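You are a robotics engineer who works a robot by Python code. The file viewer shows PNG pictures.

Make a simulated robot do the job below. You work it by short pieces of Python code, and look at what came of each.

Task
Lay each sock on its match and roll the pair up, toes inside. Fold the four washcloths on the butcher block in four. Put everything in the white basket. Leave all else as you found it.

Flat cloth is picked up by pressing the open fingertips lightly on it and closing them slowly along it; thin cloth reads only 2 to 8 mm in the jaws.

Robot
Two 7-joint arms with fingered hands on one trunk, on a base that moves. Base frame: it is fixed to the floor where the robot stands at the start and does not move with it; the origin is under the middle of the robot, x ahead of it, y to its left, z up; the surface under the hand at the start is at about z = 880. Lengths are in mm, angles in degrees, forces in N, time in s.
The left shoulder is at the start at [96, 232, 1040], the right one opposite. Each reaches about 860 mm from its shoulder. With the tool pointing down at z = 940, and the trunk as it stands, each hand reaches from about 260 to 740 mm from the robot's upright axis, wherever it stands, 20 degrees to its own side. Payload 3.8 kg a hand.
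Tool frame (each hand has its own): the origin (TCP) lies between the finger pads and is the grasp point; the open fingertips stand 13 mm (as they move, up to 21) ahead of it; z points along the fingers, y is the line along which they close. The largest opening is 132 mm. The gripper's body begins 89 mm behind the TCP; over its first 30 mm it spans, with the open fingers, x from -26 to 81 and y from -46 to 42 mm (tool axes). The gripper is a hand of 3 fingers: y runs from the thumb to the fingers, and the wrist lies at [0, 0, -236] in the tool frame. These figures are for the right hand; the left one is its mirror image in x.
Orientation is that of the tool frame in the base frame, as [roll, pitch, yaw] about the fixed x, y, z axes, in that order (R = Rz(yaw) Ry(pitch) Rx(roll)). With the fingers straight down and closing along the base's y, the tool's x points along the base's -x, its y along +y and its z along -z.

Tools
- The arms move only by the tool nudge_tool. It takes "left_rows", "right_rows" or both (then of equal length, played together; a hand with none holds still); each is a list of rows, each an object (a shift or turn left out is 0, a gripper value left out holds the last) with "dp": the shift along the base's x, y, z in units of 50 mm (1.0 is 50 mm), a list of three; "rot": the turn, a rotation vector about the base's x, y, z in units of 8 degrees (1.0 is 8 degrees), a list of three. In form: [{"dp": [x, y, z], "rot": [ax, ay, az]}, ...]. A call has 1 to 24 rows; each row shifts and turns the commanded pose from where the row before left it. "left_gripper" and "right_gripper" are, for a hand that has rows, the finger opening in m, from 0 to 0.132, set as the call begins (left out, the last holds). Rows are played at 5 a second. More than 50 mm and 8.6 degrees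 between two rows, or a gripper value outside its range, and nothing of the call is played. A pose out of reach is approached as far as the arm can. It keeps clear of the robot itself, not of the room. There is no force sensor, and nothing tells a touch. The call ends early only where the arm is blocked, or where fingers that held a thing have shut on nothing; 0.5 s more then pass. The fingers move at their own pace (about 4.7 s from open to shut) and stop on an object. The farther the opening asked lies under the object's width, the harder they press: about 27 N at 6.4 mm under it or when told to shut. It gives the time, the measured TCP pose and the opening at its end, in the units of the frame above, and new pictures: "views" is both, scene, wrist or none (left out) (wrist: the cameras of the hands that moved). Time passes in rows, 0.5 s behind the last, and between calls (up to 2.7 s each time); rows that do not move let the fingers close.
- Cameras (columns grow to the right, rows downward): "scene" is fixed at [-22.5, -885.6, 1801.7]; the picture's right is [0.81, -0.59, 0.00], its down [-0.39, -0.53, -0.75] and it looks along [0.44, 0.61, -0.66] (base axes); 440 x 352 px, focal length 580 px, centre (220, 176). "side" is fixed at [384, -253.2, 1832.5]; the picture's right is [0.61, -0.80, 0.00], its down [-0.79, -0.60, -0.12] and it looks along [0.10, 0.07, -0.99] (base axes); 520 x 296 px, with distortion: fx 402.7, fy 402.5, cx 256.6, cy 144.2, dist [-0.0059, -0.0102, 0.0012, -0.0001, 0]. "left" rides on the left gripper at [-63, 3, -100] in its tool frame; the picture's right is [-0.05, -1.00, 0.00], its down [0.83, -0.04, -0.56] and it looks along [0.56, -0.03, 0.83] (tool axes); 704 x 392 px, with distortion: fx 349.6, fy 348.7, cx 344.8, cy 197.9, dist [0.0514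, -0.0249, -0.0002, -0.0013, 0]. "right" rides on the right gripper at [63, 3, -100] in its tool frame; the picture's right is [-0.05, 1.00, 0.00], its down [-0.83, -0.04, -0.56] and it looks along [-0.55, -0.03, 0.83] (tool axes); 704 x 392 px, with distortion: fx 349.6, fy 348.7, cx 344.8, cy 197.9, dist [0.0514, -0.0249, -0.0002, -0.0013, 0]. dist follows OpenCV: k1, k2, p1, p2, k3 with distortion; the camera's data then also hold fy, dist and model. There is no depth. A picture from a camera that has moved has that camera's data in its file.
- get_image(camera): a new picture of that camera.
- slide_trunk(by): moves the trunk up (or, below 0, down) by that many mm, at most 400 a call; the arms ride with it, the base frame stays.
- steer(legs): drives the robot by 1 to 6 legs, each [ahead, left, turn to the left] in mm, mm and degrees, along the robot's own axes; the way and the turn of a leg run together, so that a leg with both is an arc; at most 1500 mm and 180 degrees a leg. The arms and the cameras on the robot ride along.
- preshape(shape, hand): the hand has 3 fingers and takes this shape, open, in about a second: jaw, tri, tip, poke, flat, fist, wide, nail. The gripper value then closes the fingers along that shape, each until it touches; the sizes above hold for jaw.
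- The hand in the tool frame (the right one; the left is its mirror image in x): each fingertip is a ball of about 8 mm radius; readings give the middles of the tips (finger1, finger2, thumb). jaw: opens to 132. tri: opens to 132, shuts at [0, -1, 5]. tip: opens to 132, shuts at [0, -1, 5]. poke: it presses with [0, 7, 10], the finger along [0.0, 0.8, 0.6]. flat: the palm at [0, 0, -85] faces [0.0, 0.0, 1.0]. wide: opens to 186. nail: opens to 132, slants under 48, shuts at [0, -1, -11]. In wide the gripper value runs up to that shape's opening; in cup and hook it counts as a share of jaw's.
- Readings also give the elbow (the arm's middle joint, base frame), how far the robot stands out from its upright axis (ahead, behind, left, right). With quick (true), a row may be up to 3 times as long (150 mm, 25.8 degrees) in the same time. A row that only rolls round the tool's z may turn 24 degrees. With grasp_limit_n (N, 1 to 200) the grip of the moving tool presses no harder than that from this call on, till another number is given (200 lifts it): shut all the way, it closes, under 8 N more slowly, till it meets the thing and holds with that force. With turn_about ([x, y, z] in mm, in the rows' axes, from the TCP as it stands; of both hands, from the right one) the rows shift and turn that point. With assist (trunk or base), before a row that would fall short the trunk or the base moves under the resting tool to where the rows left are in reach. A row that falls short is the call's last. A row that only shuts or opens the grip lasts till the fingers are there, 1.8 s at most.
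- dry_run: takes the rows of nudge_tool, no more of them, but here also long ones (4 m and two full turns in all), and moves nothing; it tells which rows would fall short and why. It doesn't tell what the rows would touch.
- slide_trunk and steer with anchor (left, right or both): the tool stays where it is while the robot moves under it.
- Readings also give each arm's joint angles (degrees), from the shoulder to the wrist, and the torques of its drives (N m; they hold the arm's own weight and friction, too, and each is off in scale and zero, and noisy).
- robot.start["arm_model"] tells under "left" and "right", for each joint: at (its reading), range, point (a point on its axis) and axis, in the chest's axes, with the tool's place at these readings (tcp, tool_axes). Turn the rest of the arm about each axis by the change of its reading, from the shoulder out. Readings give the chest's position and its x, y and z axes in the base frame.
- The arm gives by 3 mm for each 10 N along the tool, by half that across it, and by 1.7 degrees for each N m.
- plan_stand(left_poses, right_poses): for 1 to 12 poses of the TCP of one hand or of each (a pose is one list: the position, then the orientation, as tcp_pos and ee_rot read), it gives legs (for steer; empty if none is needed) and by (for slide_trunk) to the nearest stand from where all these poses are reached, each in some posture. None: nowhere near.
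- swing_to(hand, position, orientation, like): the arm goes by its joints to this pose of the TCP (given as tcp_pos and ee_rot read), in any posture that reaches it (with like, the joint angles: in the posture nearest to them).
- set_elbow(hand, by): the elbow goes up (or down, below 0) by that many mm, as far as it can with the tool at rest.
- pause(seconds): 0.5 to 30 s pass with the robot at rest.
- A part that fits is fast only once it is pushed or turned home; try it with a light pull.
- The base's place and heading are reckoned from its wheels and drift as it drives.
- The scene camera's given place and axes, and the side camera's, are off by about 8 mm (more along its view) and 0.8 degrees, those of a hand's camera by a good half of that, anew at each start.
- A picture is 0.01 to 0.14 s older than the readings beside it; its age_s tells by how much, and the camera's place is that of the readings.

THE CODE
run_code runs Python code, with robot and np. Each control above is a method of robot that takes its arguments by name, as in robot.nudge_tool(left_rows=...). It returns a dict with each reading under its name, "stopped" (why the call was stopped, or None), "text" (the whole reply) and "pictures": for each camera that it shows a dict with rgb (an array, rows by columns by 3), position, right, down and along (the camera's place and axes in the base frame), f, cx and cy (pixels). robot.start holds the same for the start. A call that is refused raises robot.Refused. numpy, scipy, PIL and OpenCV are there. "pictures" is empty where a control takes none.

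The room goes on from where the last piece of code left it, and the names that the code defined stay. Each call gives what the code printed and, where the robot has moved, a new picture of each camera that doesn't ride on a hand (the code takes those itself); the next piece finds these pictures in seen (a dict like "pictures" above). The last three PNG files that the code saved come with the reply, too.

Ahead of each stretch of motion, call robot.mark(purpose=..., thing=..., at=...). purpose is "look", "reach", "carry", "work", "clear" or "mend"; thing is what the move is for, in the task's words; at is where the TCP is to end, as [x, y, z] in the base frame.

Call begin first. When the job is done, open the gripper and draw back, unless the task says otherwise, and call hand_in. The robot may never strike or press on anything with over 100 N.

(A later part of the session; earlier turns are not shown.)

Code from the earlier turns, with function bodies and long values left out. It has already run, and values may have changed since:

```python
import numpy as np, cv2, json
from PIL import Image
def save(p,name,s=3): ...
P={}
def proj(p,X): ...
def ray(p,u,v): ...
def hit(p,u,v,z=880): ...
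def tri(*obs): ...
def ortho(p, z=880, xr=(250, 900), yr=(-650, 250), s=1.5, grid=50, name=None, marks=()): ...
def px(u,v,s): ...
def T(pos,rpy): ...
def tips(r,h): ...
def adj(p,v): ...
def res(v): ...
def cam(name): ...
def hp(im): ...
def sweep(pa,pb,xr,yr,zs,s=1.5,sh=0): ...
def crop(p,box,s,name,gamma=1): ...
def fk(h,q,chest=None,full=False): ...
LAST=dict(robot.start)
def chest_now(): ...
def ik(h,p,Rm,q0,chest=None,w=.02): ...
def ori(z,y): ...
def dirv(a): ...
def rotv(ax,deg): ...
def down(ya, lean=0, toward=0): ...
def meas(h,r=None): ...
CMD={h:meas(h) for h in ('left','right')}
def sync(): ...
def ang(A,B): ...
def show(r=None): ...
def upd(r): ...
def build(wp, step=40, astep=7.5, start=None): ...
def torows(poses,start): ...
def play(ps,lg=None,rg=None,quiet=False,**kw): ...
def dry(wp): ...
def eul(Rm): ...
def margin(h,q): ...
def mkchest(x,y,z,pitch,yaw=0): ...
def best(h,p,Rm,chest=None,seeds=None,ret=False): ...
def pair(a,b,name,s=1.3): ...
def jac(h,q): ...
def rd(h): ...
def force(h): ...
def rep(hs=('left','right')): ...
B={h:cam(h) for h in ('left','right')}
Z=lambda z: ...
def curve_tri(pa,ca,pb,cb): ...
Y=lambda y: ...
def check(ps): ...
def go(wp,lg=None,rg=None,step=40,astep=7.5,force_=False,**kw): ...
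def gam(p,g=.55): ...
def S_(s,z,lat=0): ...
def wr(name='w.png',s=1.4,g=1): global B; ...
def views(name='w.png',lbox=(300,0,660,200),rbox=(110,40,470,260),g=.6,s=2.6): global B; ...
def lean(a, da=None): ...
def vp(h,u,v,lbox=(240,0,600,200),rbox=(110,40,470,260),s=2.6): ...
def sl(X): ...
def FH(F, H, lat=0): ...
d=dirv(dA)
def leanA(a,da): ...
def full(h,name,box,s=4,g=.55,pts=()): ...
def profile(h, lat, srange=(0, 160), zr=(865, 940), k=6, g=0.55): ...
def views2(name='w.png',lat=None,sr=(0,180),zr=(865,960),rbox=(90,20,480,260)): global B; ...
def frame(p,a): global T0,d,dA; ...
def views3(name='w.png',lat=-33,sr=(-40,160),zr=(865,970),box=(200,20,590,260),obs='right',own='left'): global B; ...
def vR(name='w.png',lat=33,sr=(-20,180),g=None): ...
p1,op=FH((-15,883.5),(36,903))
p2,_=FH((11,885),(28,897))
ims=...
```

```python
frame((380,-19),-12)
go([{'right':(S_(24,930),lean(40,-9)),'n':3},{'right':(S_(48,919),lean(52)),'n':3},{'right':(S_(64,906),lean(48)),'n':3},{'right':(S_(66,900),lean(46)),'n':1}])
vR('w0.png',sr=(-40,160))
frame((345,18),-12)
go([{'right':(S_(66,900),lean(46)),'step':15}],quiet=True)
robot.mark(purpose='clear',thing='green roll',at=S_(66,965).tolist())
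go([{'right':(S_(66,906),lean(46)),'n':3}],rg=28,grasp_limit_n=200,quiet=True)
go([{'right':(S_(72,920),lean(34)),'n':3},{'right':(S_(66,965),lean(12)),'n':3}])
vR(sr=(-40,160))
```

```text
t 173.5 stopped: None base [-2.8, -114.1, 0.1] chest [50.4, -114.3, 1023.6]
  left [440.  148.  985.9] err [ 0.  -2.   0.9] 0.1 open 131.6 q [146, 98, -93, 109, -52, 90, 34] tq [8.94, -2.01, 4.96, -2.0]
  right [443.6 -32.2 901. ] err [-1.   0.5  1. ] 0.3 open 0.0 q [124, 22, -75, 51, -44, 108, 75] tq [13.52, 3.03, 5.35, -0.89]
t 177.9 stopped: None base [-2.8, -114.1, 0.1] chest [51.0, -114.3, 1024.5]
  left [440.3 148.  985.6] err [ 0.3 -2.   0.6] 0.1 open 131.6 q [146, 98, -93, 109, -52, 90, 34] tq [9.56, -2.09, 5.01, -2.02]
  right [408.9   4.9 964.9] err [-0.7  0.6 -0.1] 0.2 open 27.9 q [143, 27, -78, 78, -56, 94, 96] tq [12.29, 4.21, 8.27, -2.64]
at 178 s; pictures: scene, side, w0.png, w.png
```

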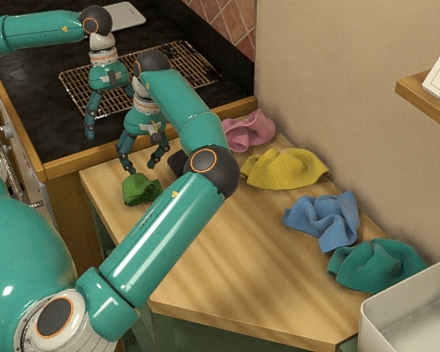

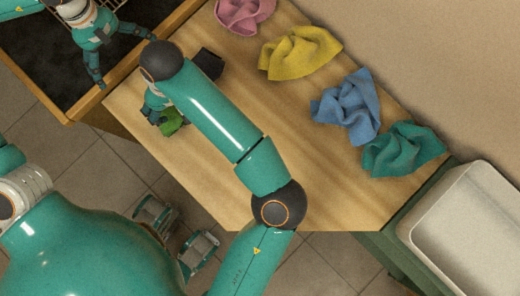

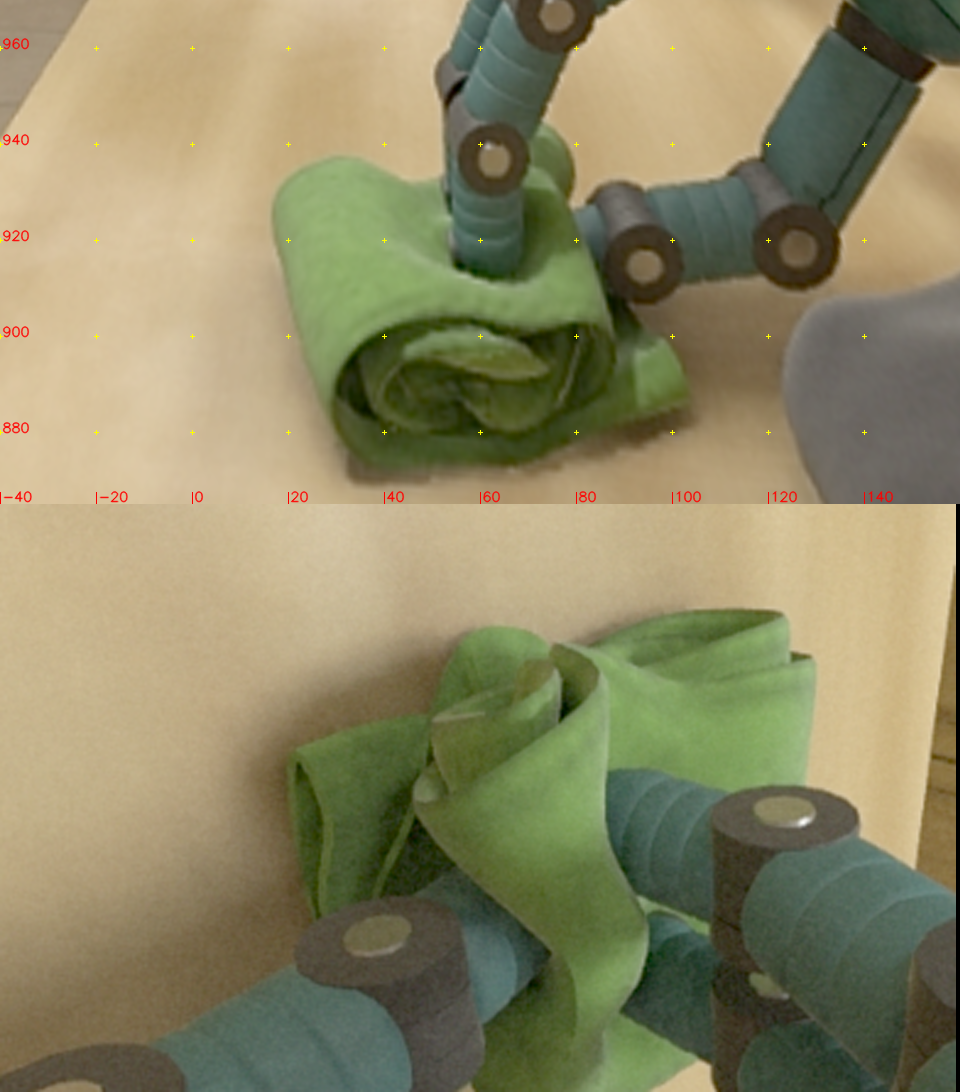

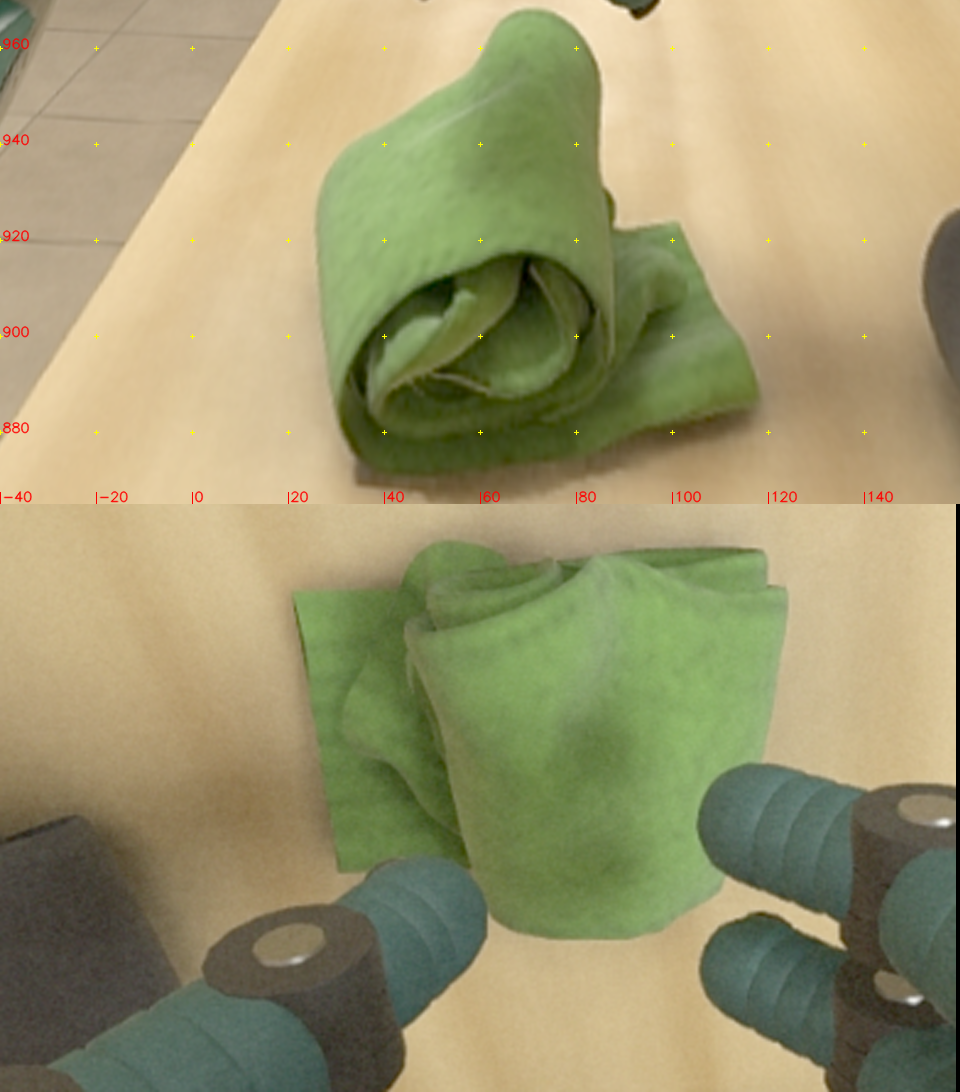

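```python
def stackavg(name,n=6):
    ps=[cam(name) for _ in range(n)];q=dict(ps[0]);q['rgb']=np.mean([np.asarray(p['rgb'],float) for p in ps],0).round().astype(np.uint8);return q
SD=stackavg('side');SCN=stackavg('scene')
def cropat(p,X,half,size=500,g=.8,pts=()):
    u,v=proj(p,X);dist=np.linalg.norm(np.array(X)-p['position']);h=half*p['f']/dist
    M=np.array([[size/(2*h),0,size/2-u*size/(2*h)],[0,size/(2*h),size/2-v*size/(2*h)]])
    im=cv2.warpAffine(gam(p,g)['rgb'],M,(size,size),flags=cv2.INTER_CUBIC)
    for i,Q in enumerate(pts):
        a=M@np.r_[proj(p,Q),1]
        if np.isfinite(a).all(): cv2.drawMarker(im,(int(a[0]),int(a[1])),(255,0,0),cv2.MARKER_CROSS,9,1);cv2.putText(im,str(i),(int(a[0])+4,int(a[1])-4),0,.45,(255,0,0),1,cv2.LINE_AA)
    return im,M
CR={}
def sheet(X,cams,name,half=135,size=500,g=.8,pts=(),cols=3):
    ims=[]
    for i,p in enumerate(cams):
        im,M=cropat(p,X,half,size,g,pts);ims.append(im);CR[i]=(p,M,(i%cols)*size,(i//cols)*size)
    while len(ims)%cols and len(ims)>cols: ims.append(np.zeros_like(ims[0]))
    Image.fromarray(np.vstack([np.hstack(ims[i:i+cols]) for i in range(0,len(ims),cols)])).save(name)
def cp(i,u,v):
    p,M,ox,oy=CR[i];a=cv2.invertAffineTransform(M)@np.array([u-ox,v-oy,1.]);return (p,a[0],a[1])
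P0r=P['right']
sheet((690,-320,900),[SD,SCN,P0r],'blue.png')
sheet((660,-480,900),[SD,SCN,P0r],'teal.png')
sheet((710,-135,900),[SD,SCN,P0r],'yellow.png')
```

```text
at 178 s; pictures: blue.png, teal.png, yellow.png
```

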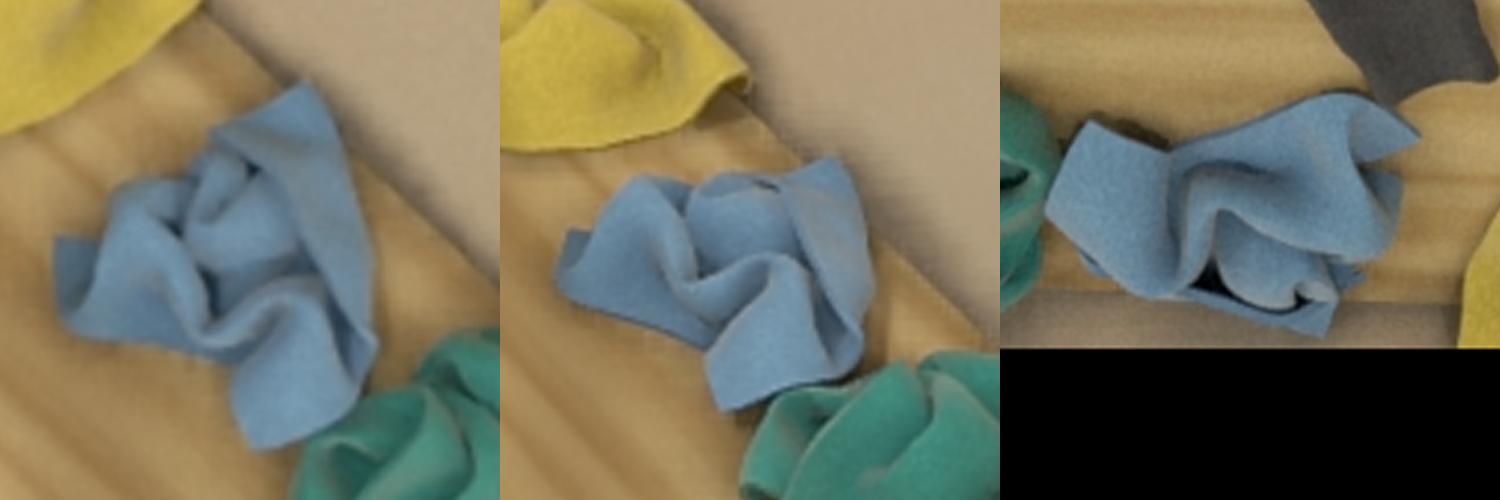

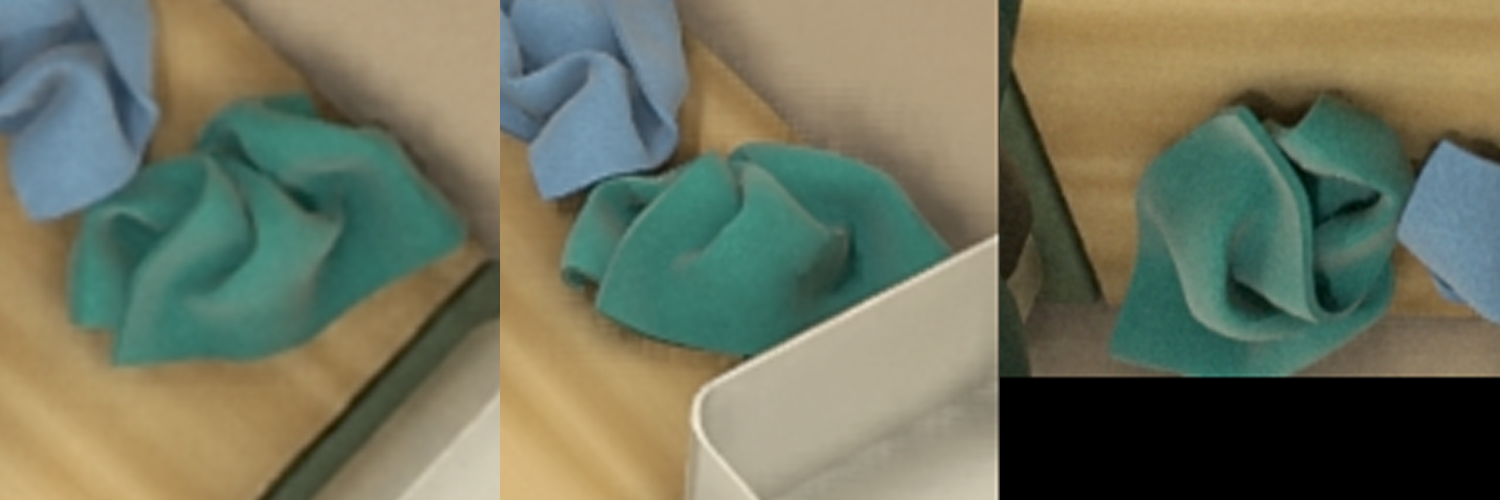

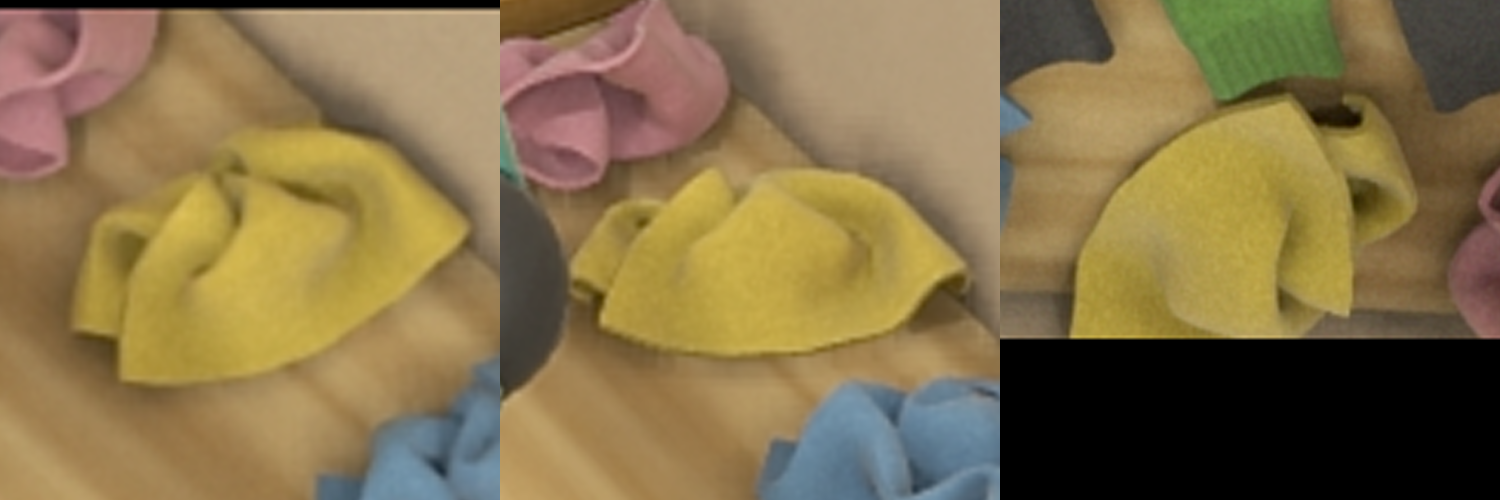

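```python
sheet((690,-320,900),[SD,SCN,P0r],'blue.png')
for nm,o in {'A':[(0,54,236),(1,568,229),(2,1421,136)],'B':[(0,256,451),(1,721,412),(2,1089,119)],'C':[(0,305,80),(1,834,156),(2,1327,337)],'Bfold':[(0,232,400),(1,704,358),(2,1168,152)]}.items():
    X,e=tri(*[cp(*a) for a in o]);print(nm,X.round(),np.round(e,1))
LL=stackavg('left',3);save(gam(LL,.7),'l.png',2)
RRi=stackavg('right',3);save(gam(RRi,.7),'r.png',1.5)
```

```text
A [ 640. -234.  877.] [0.7 0.3 1. ]
B [ 608. -385.  887.] [0.9 1.  1.1]
C [ 786. -290.  890.] [0.2 0.1 0.3]
Bfold [ 623. -355.  892.] [4.2 0.4 4.6]
at 178 s; pictures: blue.png, l.png, r.png
```

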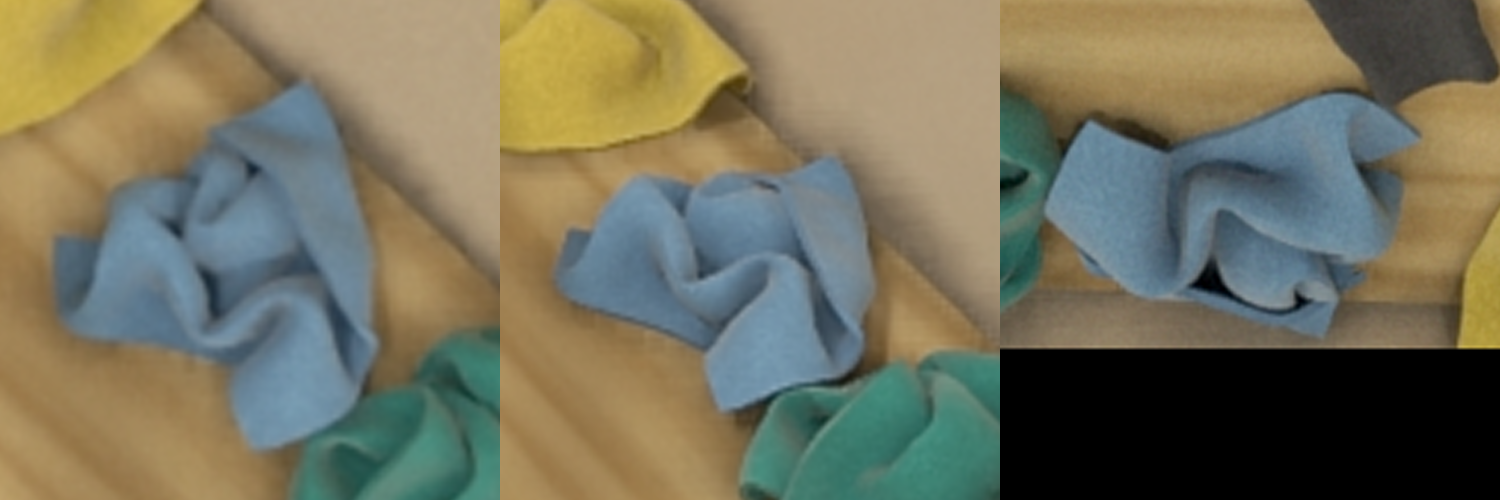

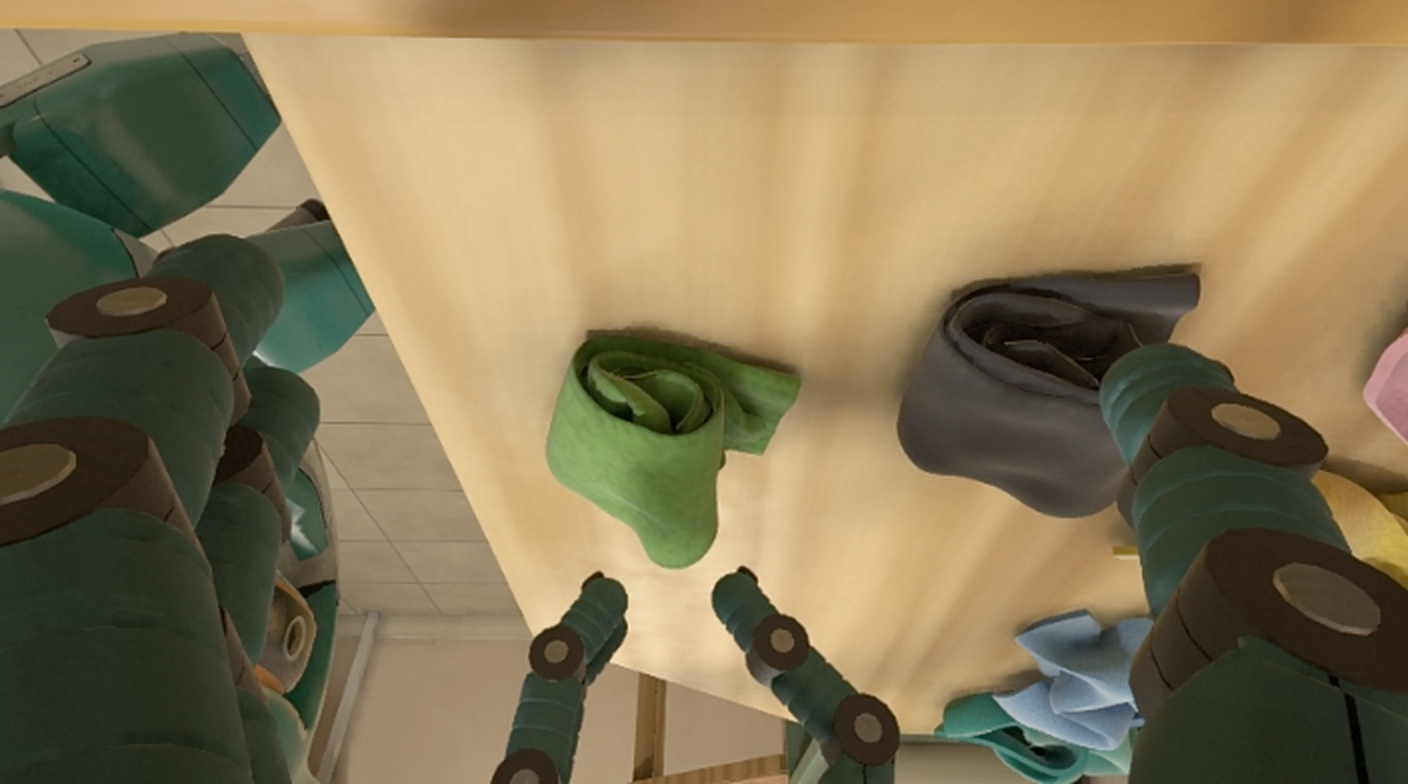

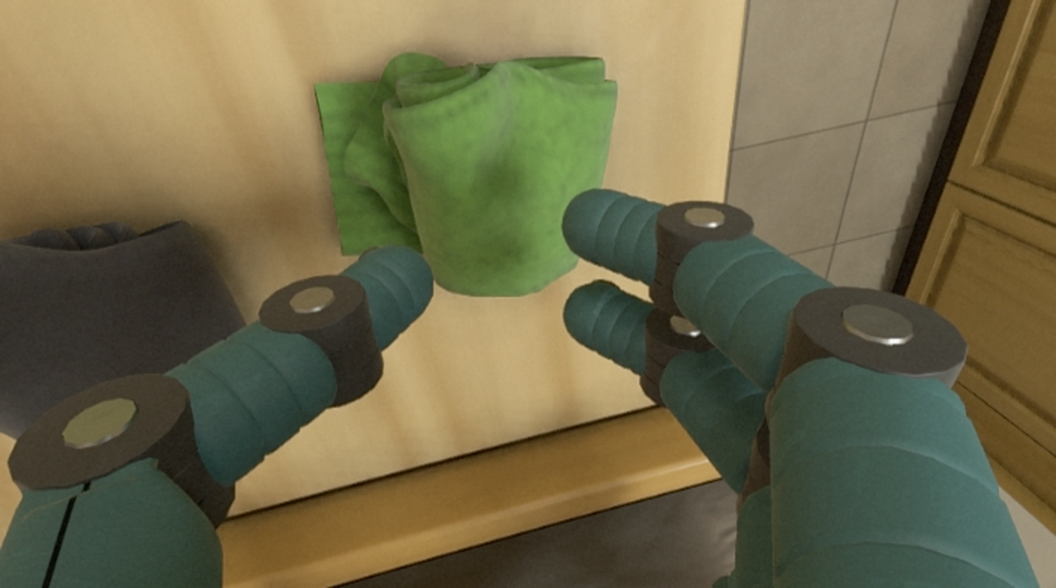

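```python
robot.mark(purpose='reach',thing='blue washcloth',at=[600,-380,960])
r=upd(robot.steer(legs=[[-15,-116,0]]));sync();show()
dry([{'right':((500,-260,1000),down(250))},{'right':((590,-375,960),down(333,20,-27)),'left':((480,-120,1010),down(240))},{'left':((520,-170,1000),down(310,15,-50))}])
```

```text
t 180.0 stopped: None base [-17.0, -228.0, 0.1] chest [34.9, -225.4, 1024.9]
  left [424.3  37.6 986. ] err [0. 0. 0.] 0.0 open 131.6 q [146, 98, -93, 109, -52, 90, 34] tq [8.9, -2.17, 5.03, -2.11]
  right [ 393.  -106.2  964.7] err [0. 0. 0.] 0.0 open 28.2 q [143, 27, -78, 77, -56, 94, 96] tq [12.92, 3.86, 8.22, -2.62]
left hand would fall short: row 3 (row 3: joint 1, 7 at its end (1 is at the shoulder); short by 7.0 mm and 9.0 degrees; the last pose is in reach with the trunk moved by 100.0 mm; with assist the robot looks for a place from which the rows are in reach)
left fingertips at the last pose, as now bent (base frame): [[558.0, -233.0, 1014.0], [576.0, -218.0, 1014.0], [474.0, -115.0, 977.0]]
right fingertips at the last pose, as now bent (base frame): [[615.0, -374.0, 963.0], [605.0, -396.0, 962.0], [572.0, -365.0, 948.0]]
at 180 s; pictures: scene, side
```

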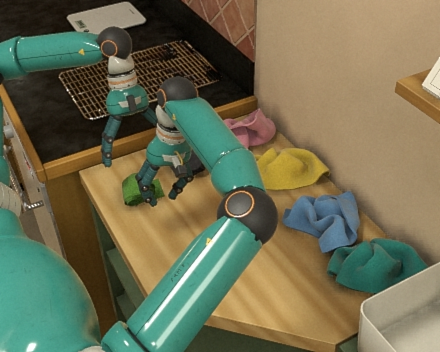

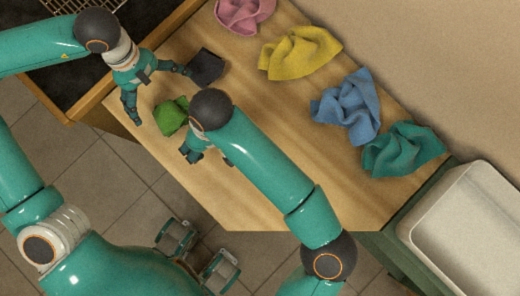

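```python
robot.mark(purpose='reach',thing='blue washcloth corner',at=[612,-375,895])
go([{'right':((470,-230,985),down(235)),'left':((440,-10,1000),down(115,8,-80))},
    {'right':((545,-335,975),down(295,8,-27)),'left':((465,-70,1000),down(55))},
    {'right':((588,-368,945),down(335,15,-25)),'left':((485,-120,990),down(5,10,0))}],lg=30,rg=30,astep=8.4)
wr(s=1.5,g=.85)
```

```text
t 185.3 stopped: None base [-17.0, -228.2, 0.1] chest [35.0, -225.0, 1024.2]
  left [ 485.1 -119.2  990.9] err [0.1 0.8 0.9] 0.4 open 30.3 q [140, 64, -78, 105, -74, 95, -102] tq [12.9, 2.27, 4.97, -1.85]
  right [ 588.3 -367.3  945.1] err [0.3 0.7 0.1] 0.4 open 29.9 q [128, 57, -73, 88, -91, 98, -96] tq [13.21, 2.6, 8.95, -1.16]
at 185 s; pictures: scene, side, w.png
```

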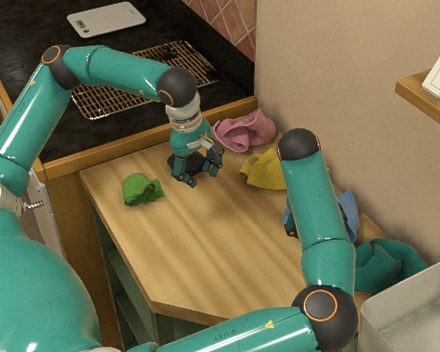

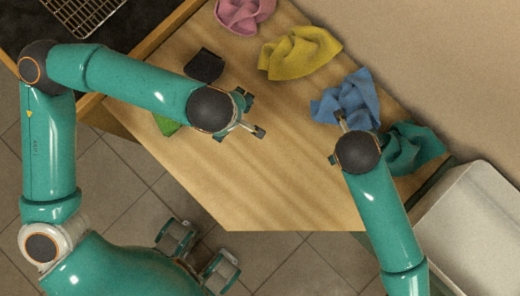

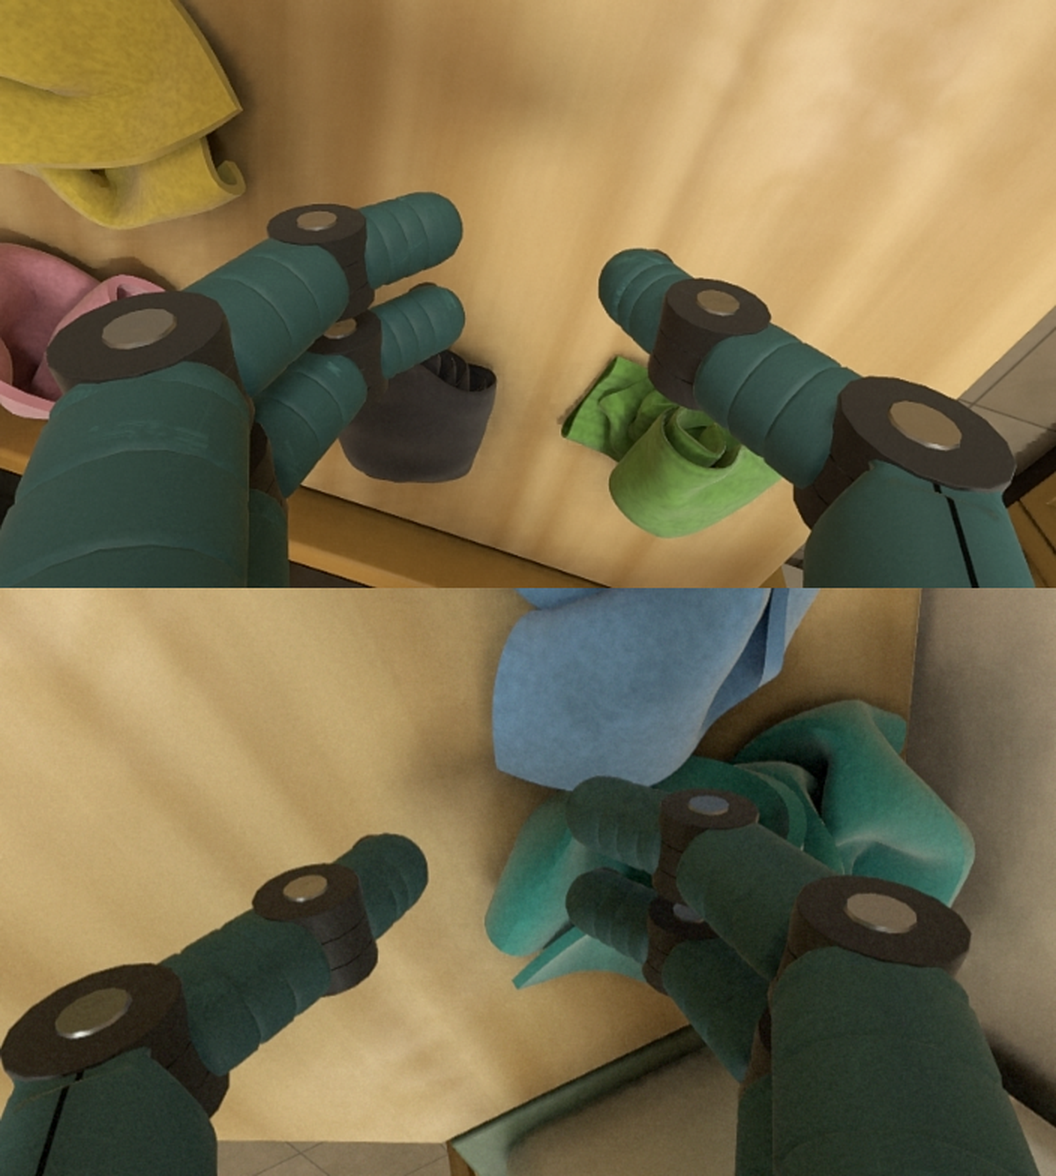

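```python
def wp_(h,u,v,s=1.5):
    if h=='right': v-=392*s
    return (B[h],*px(u,v,s))
print('B',hit(*wp_('right',497,768),z=886).round(1),'table corner',hit(*wp_('right',447,1141),z=876).round(1))
sheet((710,-135,900),[SD,SCN,P0r],'t.png')
Yc,e=tri(cp(0,121,380),cp(1,601,324),cp(2,1291,95));print('yellow corner',Yc.round(1),np.round(e,1),'left cam',hit(*wp_('left',242,110),z=Yc[2]+3).round(1))
Image.fromarray(np.hstack([ortho(p,z,(560,720),(-460,-300),4,grid=10) for p,z in ((B['right'],890),(P0r,890))])).save('o.png')
sheet((690,-320,900),[SD,SCN,P0r,B['right']],'blue.png',cols=2,size=420)
```

```text
B [ 596.5 -370.1  886. ] table corner [ 473.6 -540.   876. ]
yellow corner [ 617.1 -121.7  887.2] [1.  1.4 0.8] left cam [ 617.3 -110.   890.2]
at 185 s; pictures: t.png, o.png, blue.png
```

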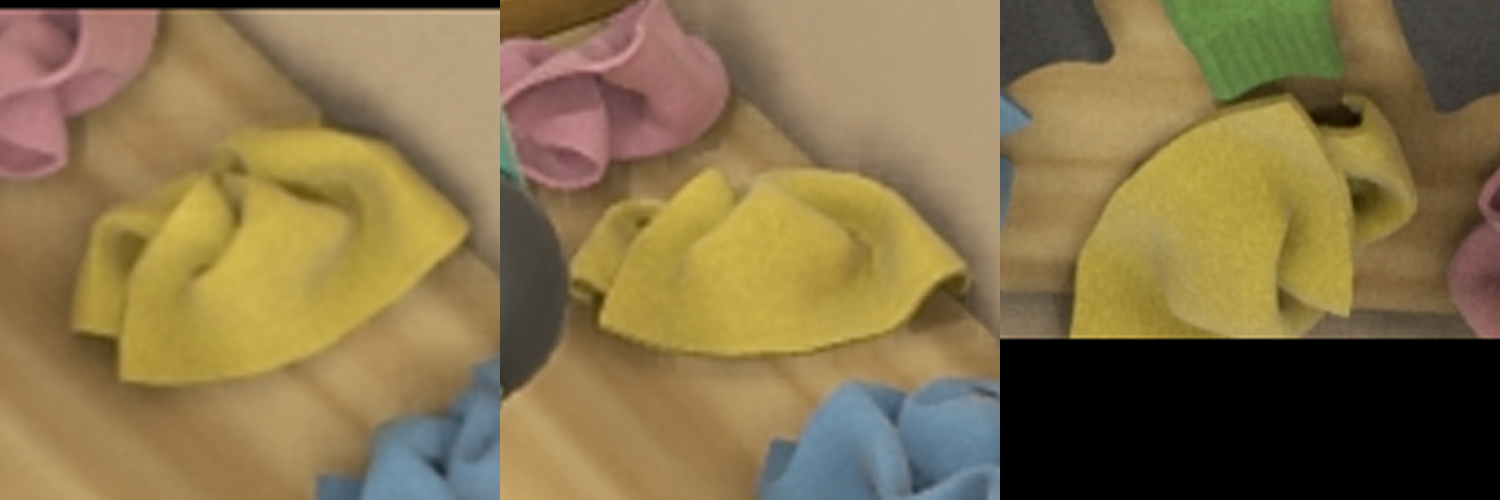

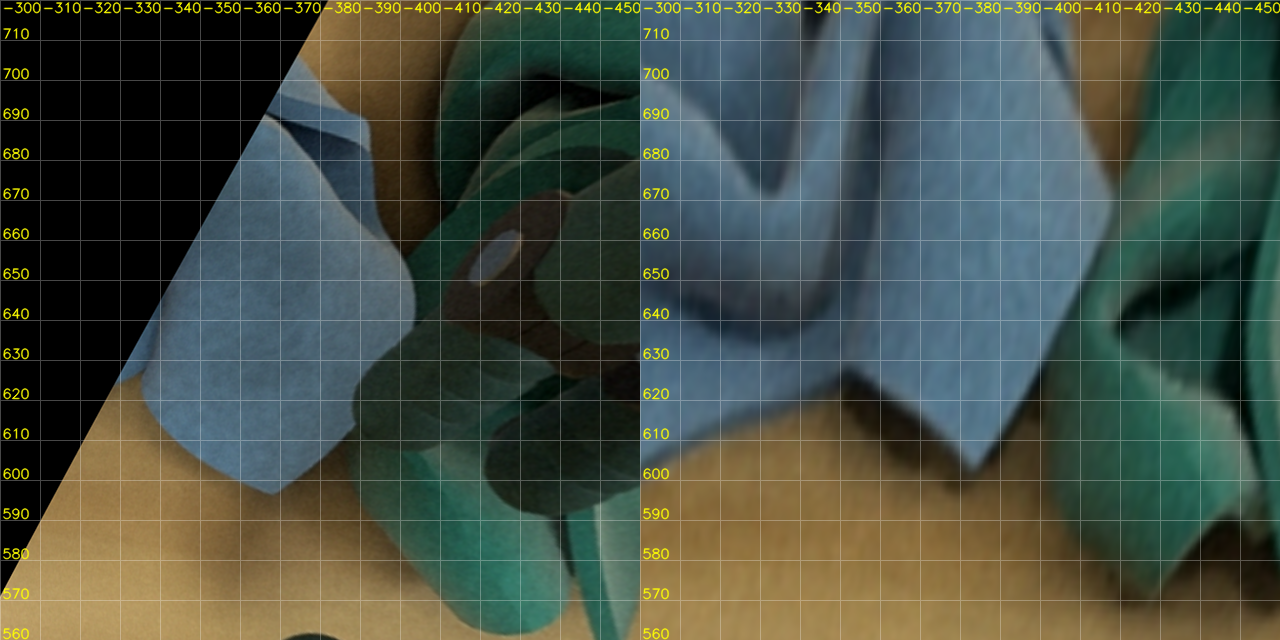

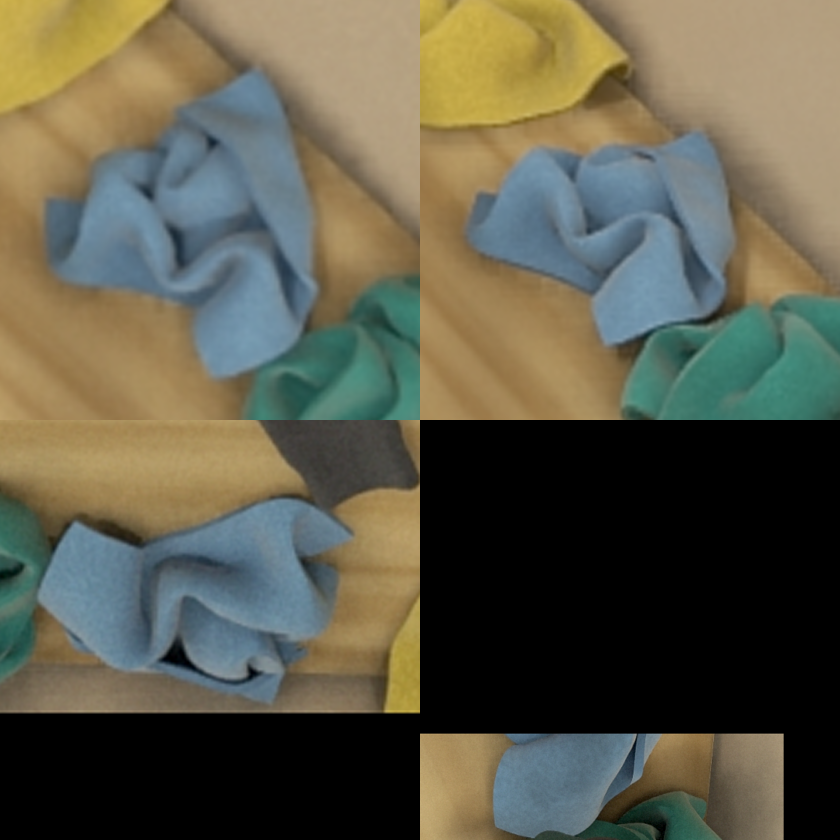

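```python
def G(H,F):
    H=np.array(H,float);F=np.array(F,float);y=(F-H)/np.linalg.norm(F-H)
    Rm=ori(np.array([0,0,-1.])-y*(-y[2]),y)
    return ((F+H)/2-4.5*Rm[:,2]+1.0*y,Rm),float(np.linalg.norm(F-H)-16)
def CG(tip,az,h,f,lat=0):
    # h,f: (distance along az from the tip, z) of thumb and finger balls
    t=np.array([tip[0],tip[1],0.])+lat*dirv(az+90);u=dirv(az)
    return G(t+u*h[0]+Z(h[1]),t+u*f[0]+Z(f[1]))
tipB=(597,-369);az=0
p1,op=CG(tipB,az,(-14,885),(28,906));print(op)
go([{'right':(p1[0]+Z(14)-4*dirv(az),p1[1]),'n':3},{'right':p1,'n':2}],rg=op)
wr('w0.png',1.1,.85)
p2,_=CG(tipB,az,(12,885.5),(26,896))
go([{'right':p2,'n':6},{'n':2}],rg=0,grasp_limit_n=20)
print(LAST['right_fingertips'])
wr('w.png',1.3,.85)
```

```text
30.957427527495582
t 187.0 stopped: None base [-17.0, -228.2, 0.1] chest [35.2, -225.1, 1024.2]
  left [ 485.2 -119.1  990.6] err [0.2 0.9 0.6] 0.4 open 30.3 q [140, 64, -78, 105, -74, 95, -102] tq [13.62, 1.47, 5.06, -2.25]
  right [ 603.2 -368.7  899.9] err [ 0.3  0.3 -0.1] 0.1 open 29.9 q [122, 65, -74, 103, -103, 82, -113] tq [12.17, 2.69, 9.43, -1.46]
t 189.0 stopped: None base [-17.0, -228.2, 0.1] chest [35.2, -225.1, 1024.2]
  left [ 485.1 -119.2  990.6] err [0.1 0.8 0.6] 0.4 open 30.3 q [140, 64, -78, 105, -74, 95, -102] tq [13.42, 1.7, 4.95, -2.07]
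  right [ 614.5 -368.7  895.4] err [0.4 0.3 0.4] 0.4 open 0.0 q [120, 66, -76, 110, -115, 78, -106] tq [11.98, 2.72, 9.42, -1.4]
[[12.3, 0.8, 4.7], [-12.3, -0.2, 4.7], [0.2, -2.8, 3.0]]
at 190 s; pictures: scene, side, w0.png, w.png
```

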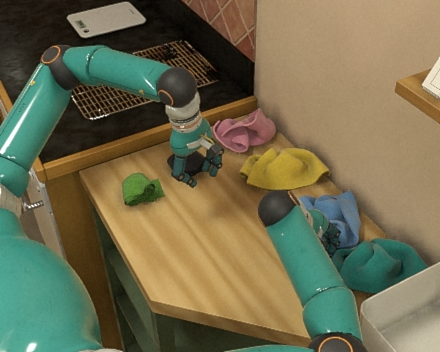

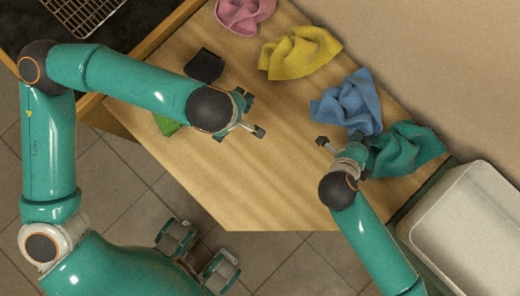

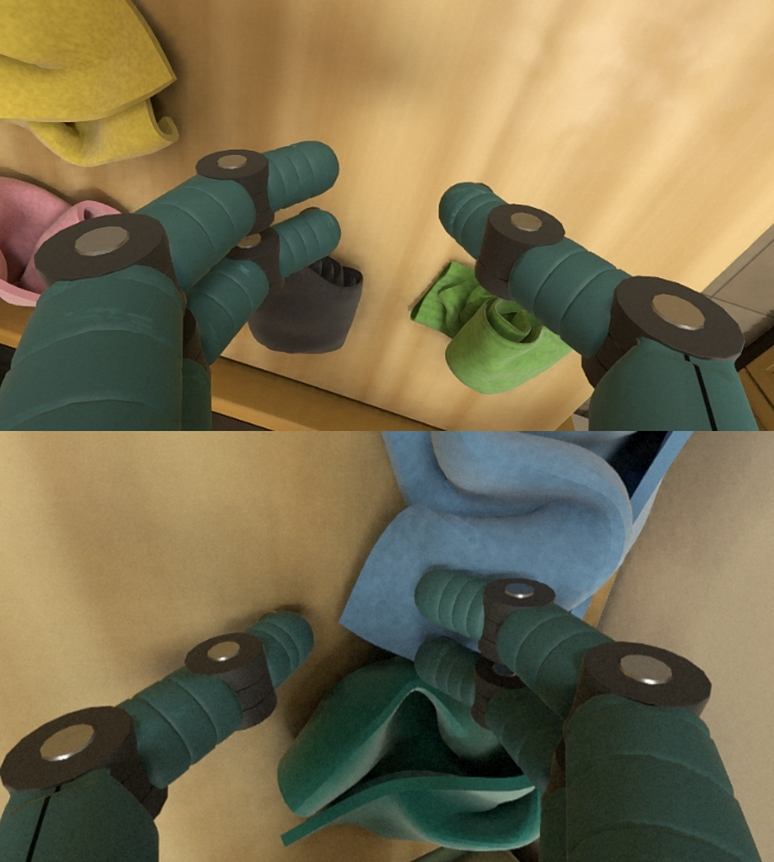

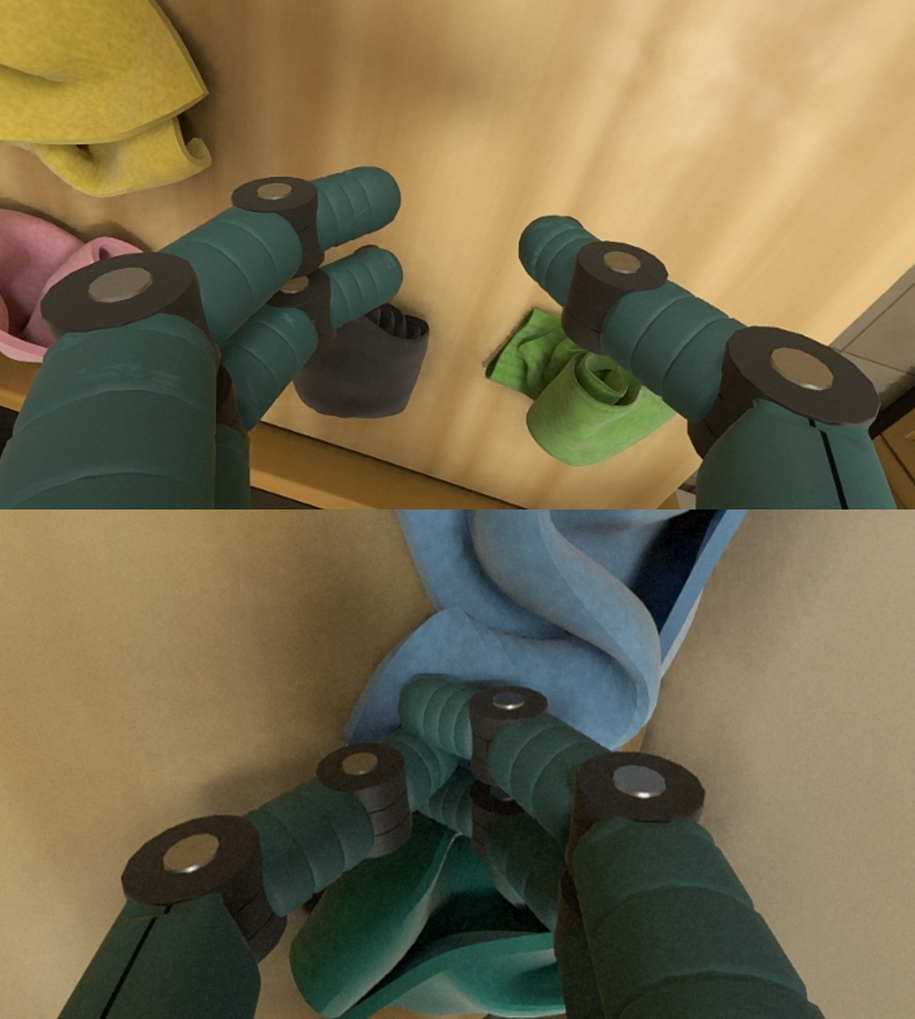

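```python
robot.mark(purpose='mend',thing='blue washcloth corner',at=[612,-369,892])
p1,op=CG(tipB,az,(-16,892),(30,912))
go([{'right':(CMD['right'][0]+Z(12),None),'n':2},{'right':p1,'n':6}],rg=op,grasp_limit_n=200)
p1,op=CG(tipB,az,(-16,879.5),(27,908))
go([{'right':p1,'n':3}]);print(LAST['right_fingertips'],tips(LAST,'right').round(1))
def one(h,name='w.png',box=(100,0,620,330),s=2,g=.85,pts=()):
    B[h]=cam(h);full(h,name,box,s,g,pts)
one('right')
```

```text
t 191.8 stopped: None base [-17.0, -228.2, 0.1] chest [35.2, -225.0, 1024.2]
  left [ 485.1 -119.1  990.6] err [0.1 0.9 0.6] 0.4 open 30.3 q [140, 64, -78, 105, -74, 95, -102] tq [13.37, 1.73, 5.14, -2.2]
  right [ 604.  -368.5  907.5] err [0.9 0.5 1. ] 0.2 open 34.7 q [122, 64, -73, 99, -100, 84, -116] tq [12.7, 2.32, 9.59, -1.25]
t 192.8 stopped: None base [-17.0, -228.2, 0.1] chest [34.9, -225.0, 1023.8]
  left [ 484.8 -119.3  990.6] err [-0.2  0.7  0.6] 0.4 open 30.3 q [140, 64, -78, 105, -74, 95, -102] tq [13.25, 1.33, 5.14, -2.15]
  right [ 599.8 -368.4  900.6] err [-1.   0.6  2.5] 0.3 open 34.3 q [122, 67, -76, 110, -111, 80, -106] tq [10.28, 2.45, 7.51, -1.71]
[[11.1, 24.5, 5.1], [-11.7, 25.7, 5.2], [-0.3, -23.9, 2.8]] [[ 623.1 -357.3  909.9]
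 [ 624.  -380.2  910.5]
 [ 581.4 -368.7  885. ]]
at 193 s; pictures: scene, side, w.png
```

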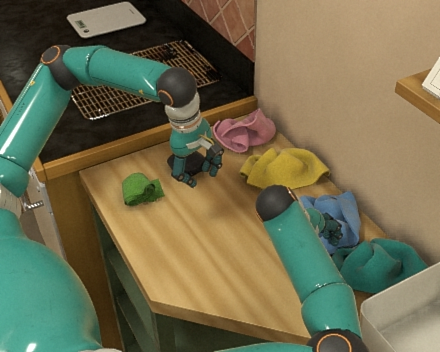

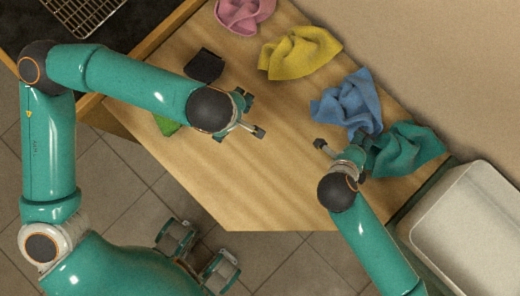

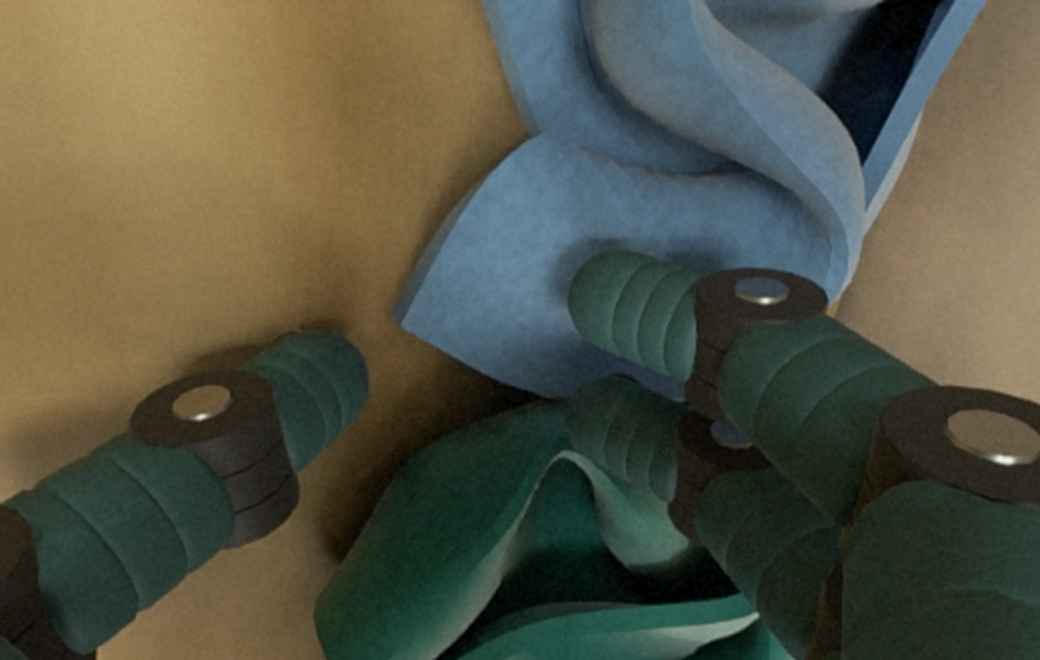

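```python
p2,_=CG(tipB,az,(14,881.5),(51,917))
go([{'right':p2,'n':4}]);print(tips(LAST,'right').round(1))
one('right')
```

```text
t 194.1 stopped: None base [-17.0, -228.2, 0.1] chest [34.9, -225.1, 1023.8]
  left [ 484.8 -119.5  990.6] err [-0.2  0.5  0.6] 0.4 open 30.3 q [140, 64, -78, 105, -74, 95, -102] tq [13.36, 2.02, 5.04, -2.14]
  right [ 626.7 -368.1  905.5] err [-0.4  0.9  2.3] 0.2 open 33.7 q [120, 67, -77, 112, -123, 76, -102] tq [10.02, 2.47, 7.51, -0.87]
[[ 647.9 -357.   918.8]
 [ 648.8 -379.8  919.5]
 [ 610.1 -368.3  884.9]]
at 194 s; pictures: scene, side, w.png
```

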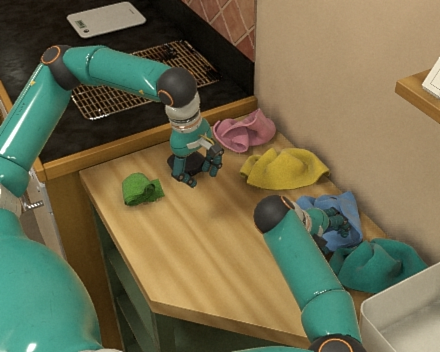

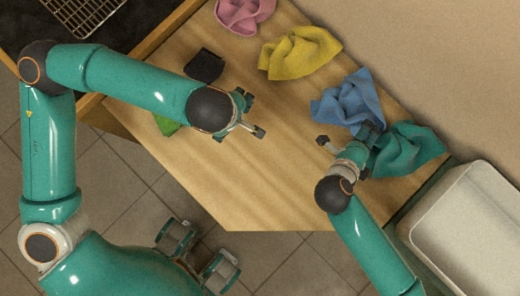

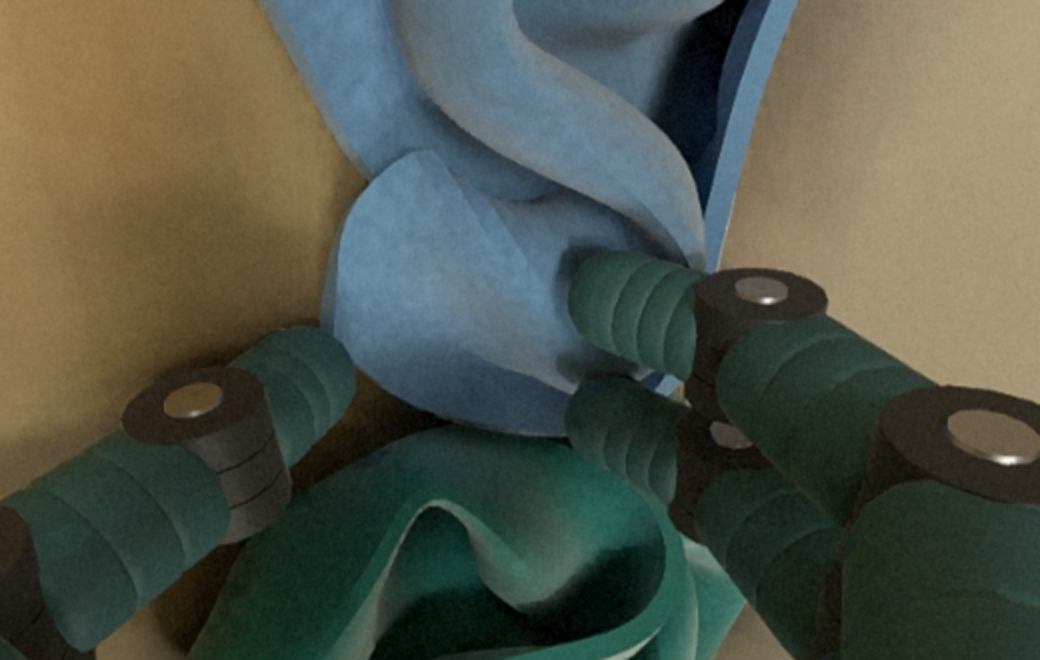

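```python
p3,_=CG(tipB,az,(17,883),(31,892))
go([{'right':p3,'n':6},{'n':2}],rg=0,grasp_limit_n=20)
print(LAST['right_fingertips']);one('right','w0.png',s=1.5)
robot.mark(purpose='carry',thing='blue washcloth',at=[520,-365,960])
go([{'right':((605,-366,925),None),'step':15}])
print(LAST['right_fingertips']);one('right',s=1.5)
```

```text
t 196.1 stopped: None base [-17.0, -228.2, 0.1] chest [35.2, -225.1, 1023.8]
  left [ 485.1 -119.5  990.5] err [0.1 0.5 0.5] 0.4 open 30.3 q [140, 64, -78, 105, -74, 95, -102] tq [13.31, 1.91, 5.13, -2.16]
  right [ 619.7 -368.6  892.9] err [0.3 0.4 1.1] 0.0 open 0.0 q [121, 65, -76, 105, -110, 78, -110] tq [11.94, 2.73, 9.44, -1.45]
[[11.6, 2.3, 5.5], [-12.2, 3.0, 5.1], [0.3, -1.8, 3.6]]
t 197.3 stopped: None base [-17.0, -228.2, 0.1] chest [35.2, -225.1, 1023.8]
  left [ 485.1 -119.5  990.5] err [0.1 0.5 0.5] 0.4 open 30.3 q [140, 64, -78, 105, -74, 95, -102] tq [13.34, 1.83, 5.07, -2.12]
  right [ 604.8 -366.1  925.4] err [-0.2 -0.1  0.4] 0.1 open 0.0 q [124, 66, -74, 107, -107, 82, -109] tq [11.77, 2.23, 9.26, -2.09]
[[11.6, 2.3, 5.5], [-12.0, 1.4, 5.0], [1.1, -1.1, 4.7]]
at 198 s; pictures: scene, side, w0.png, w.png
```

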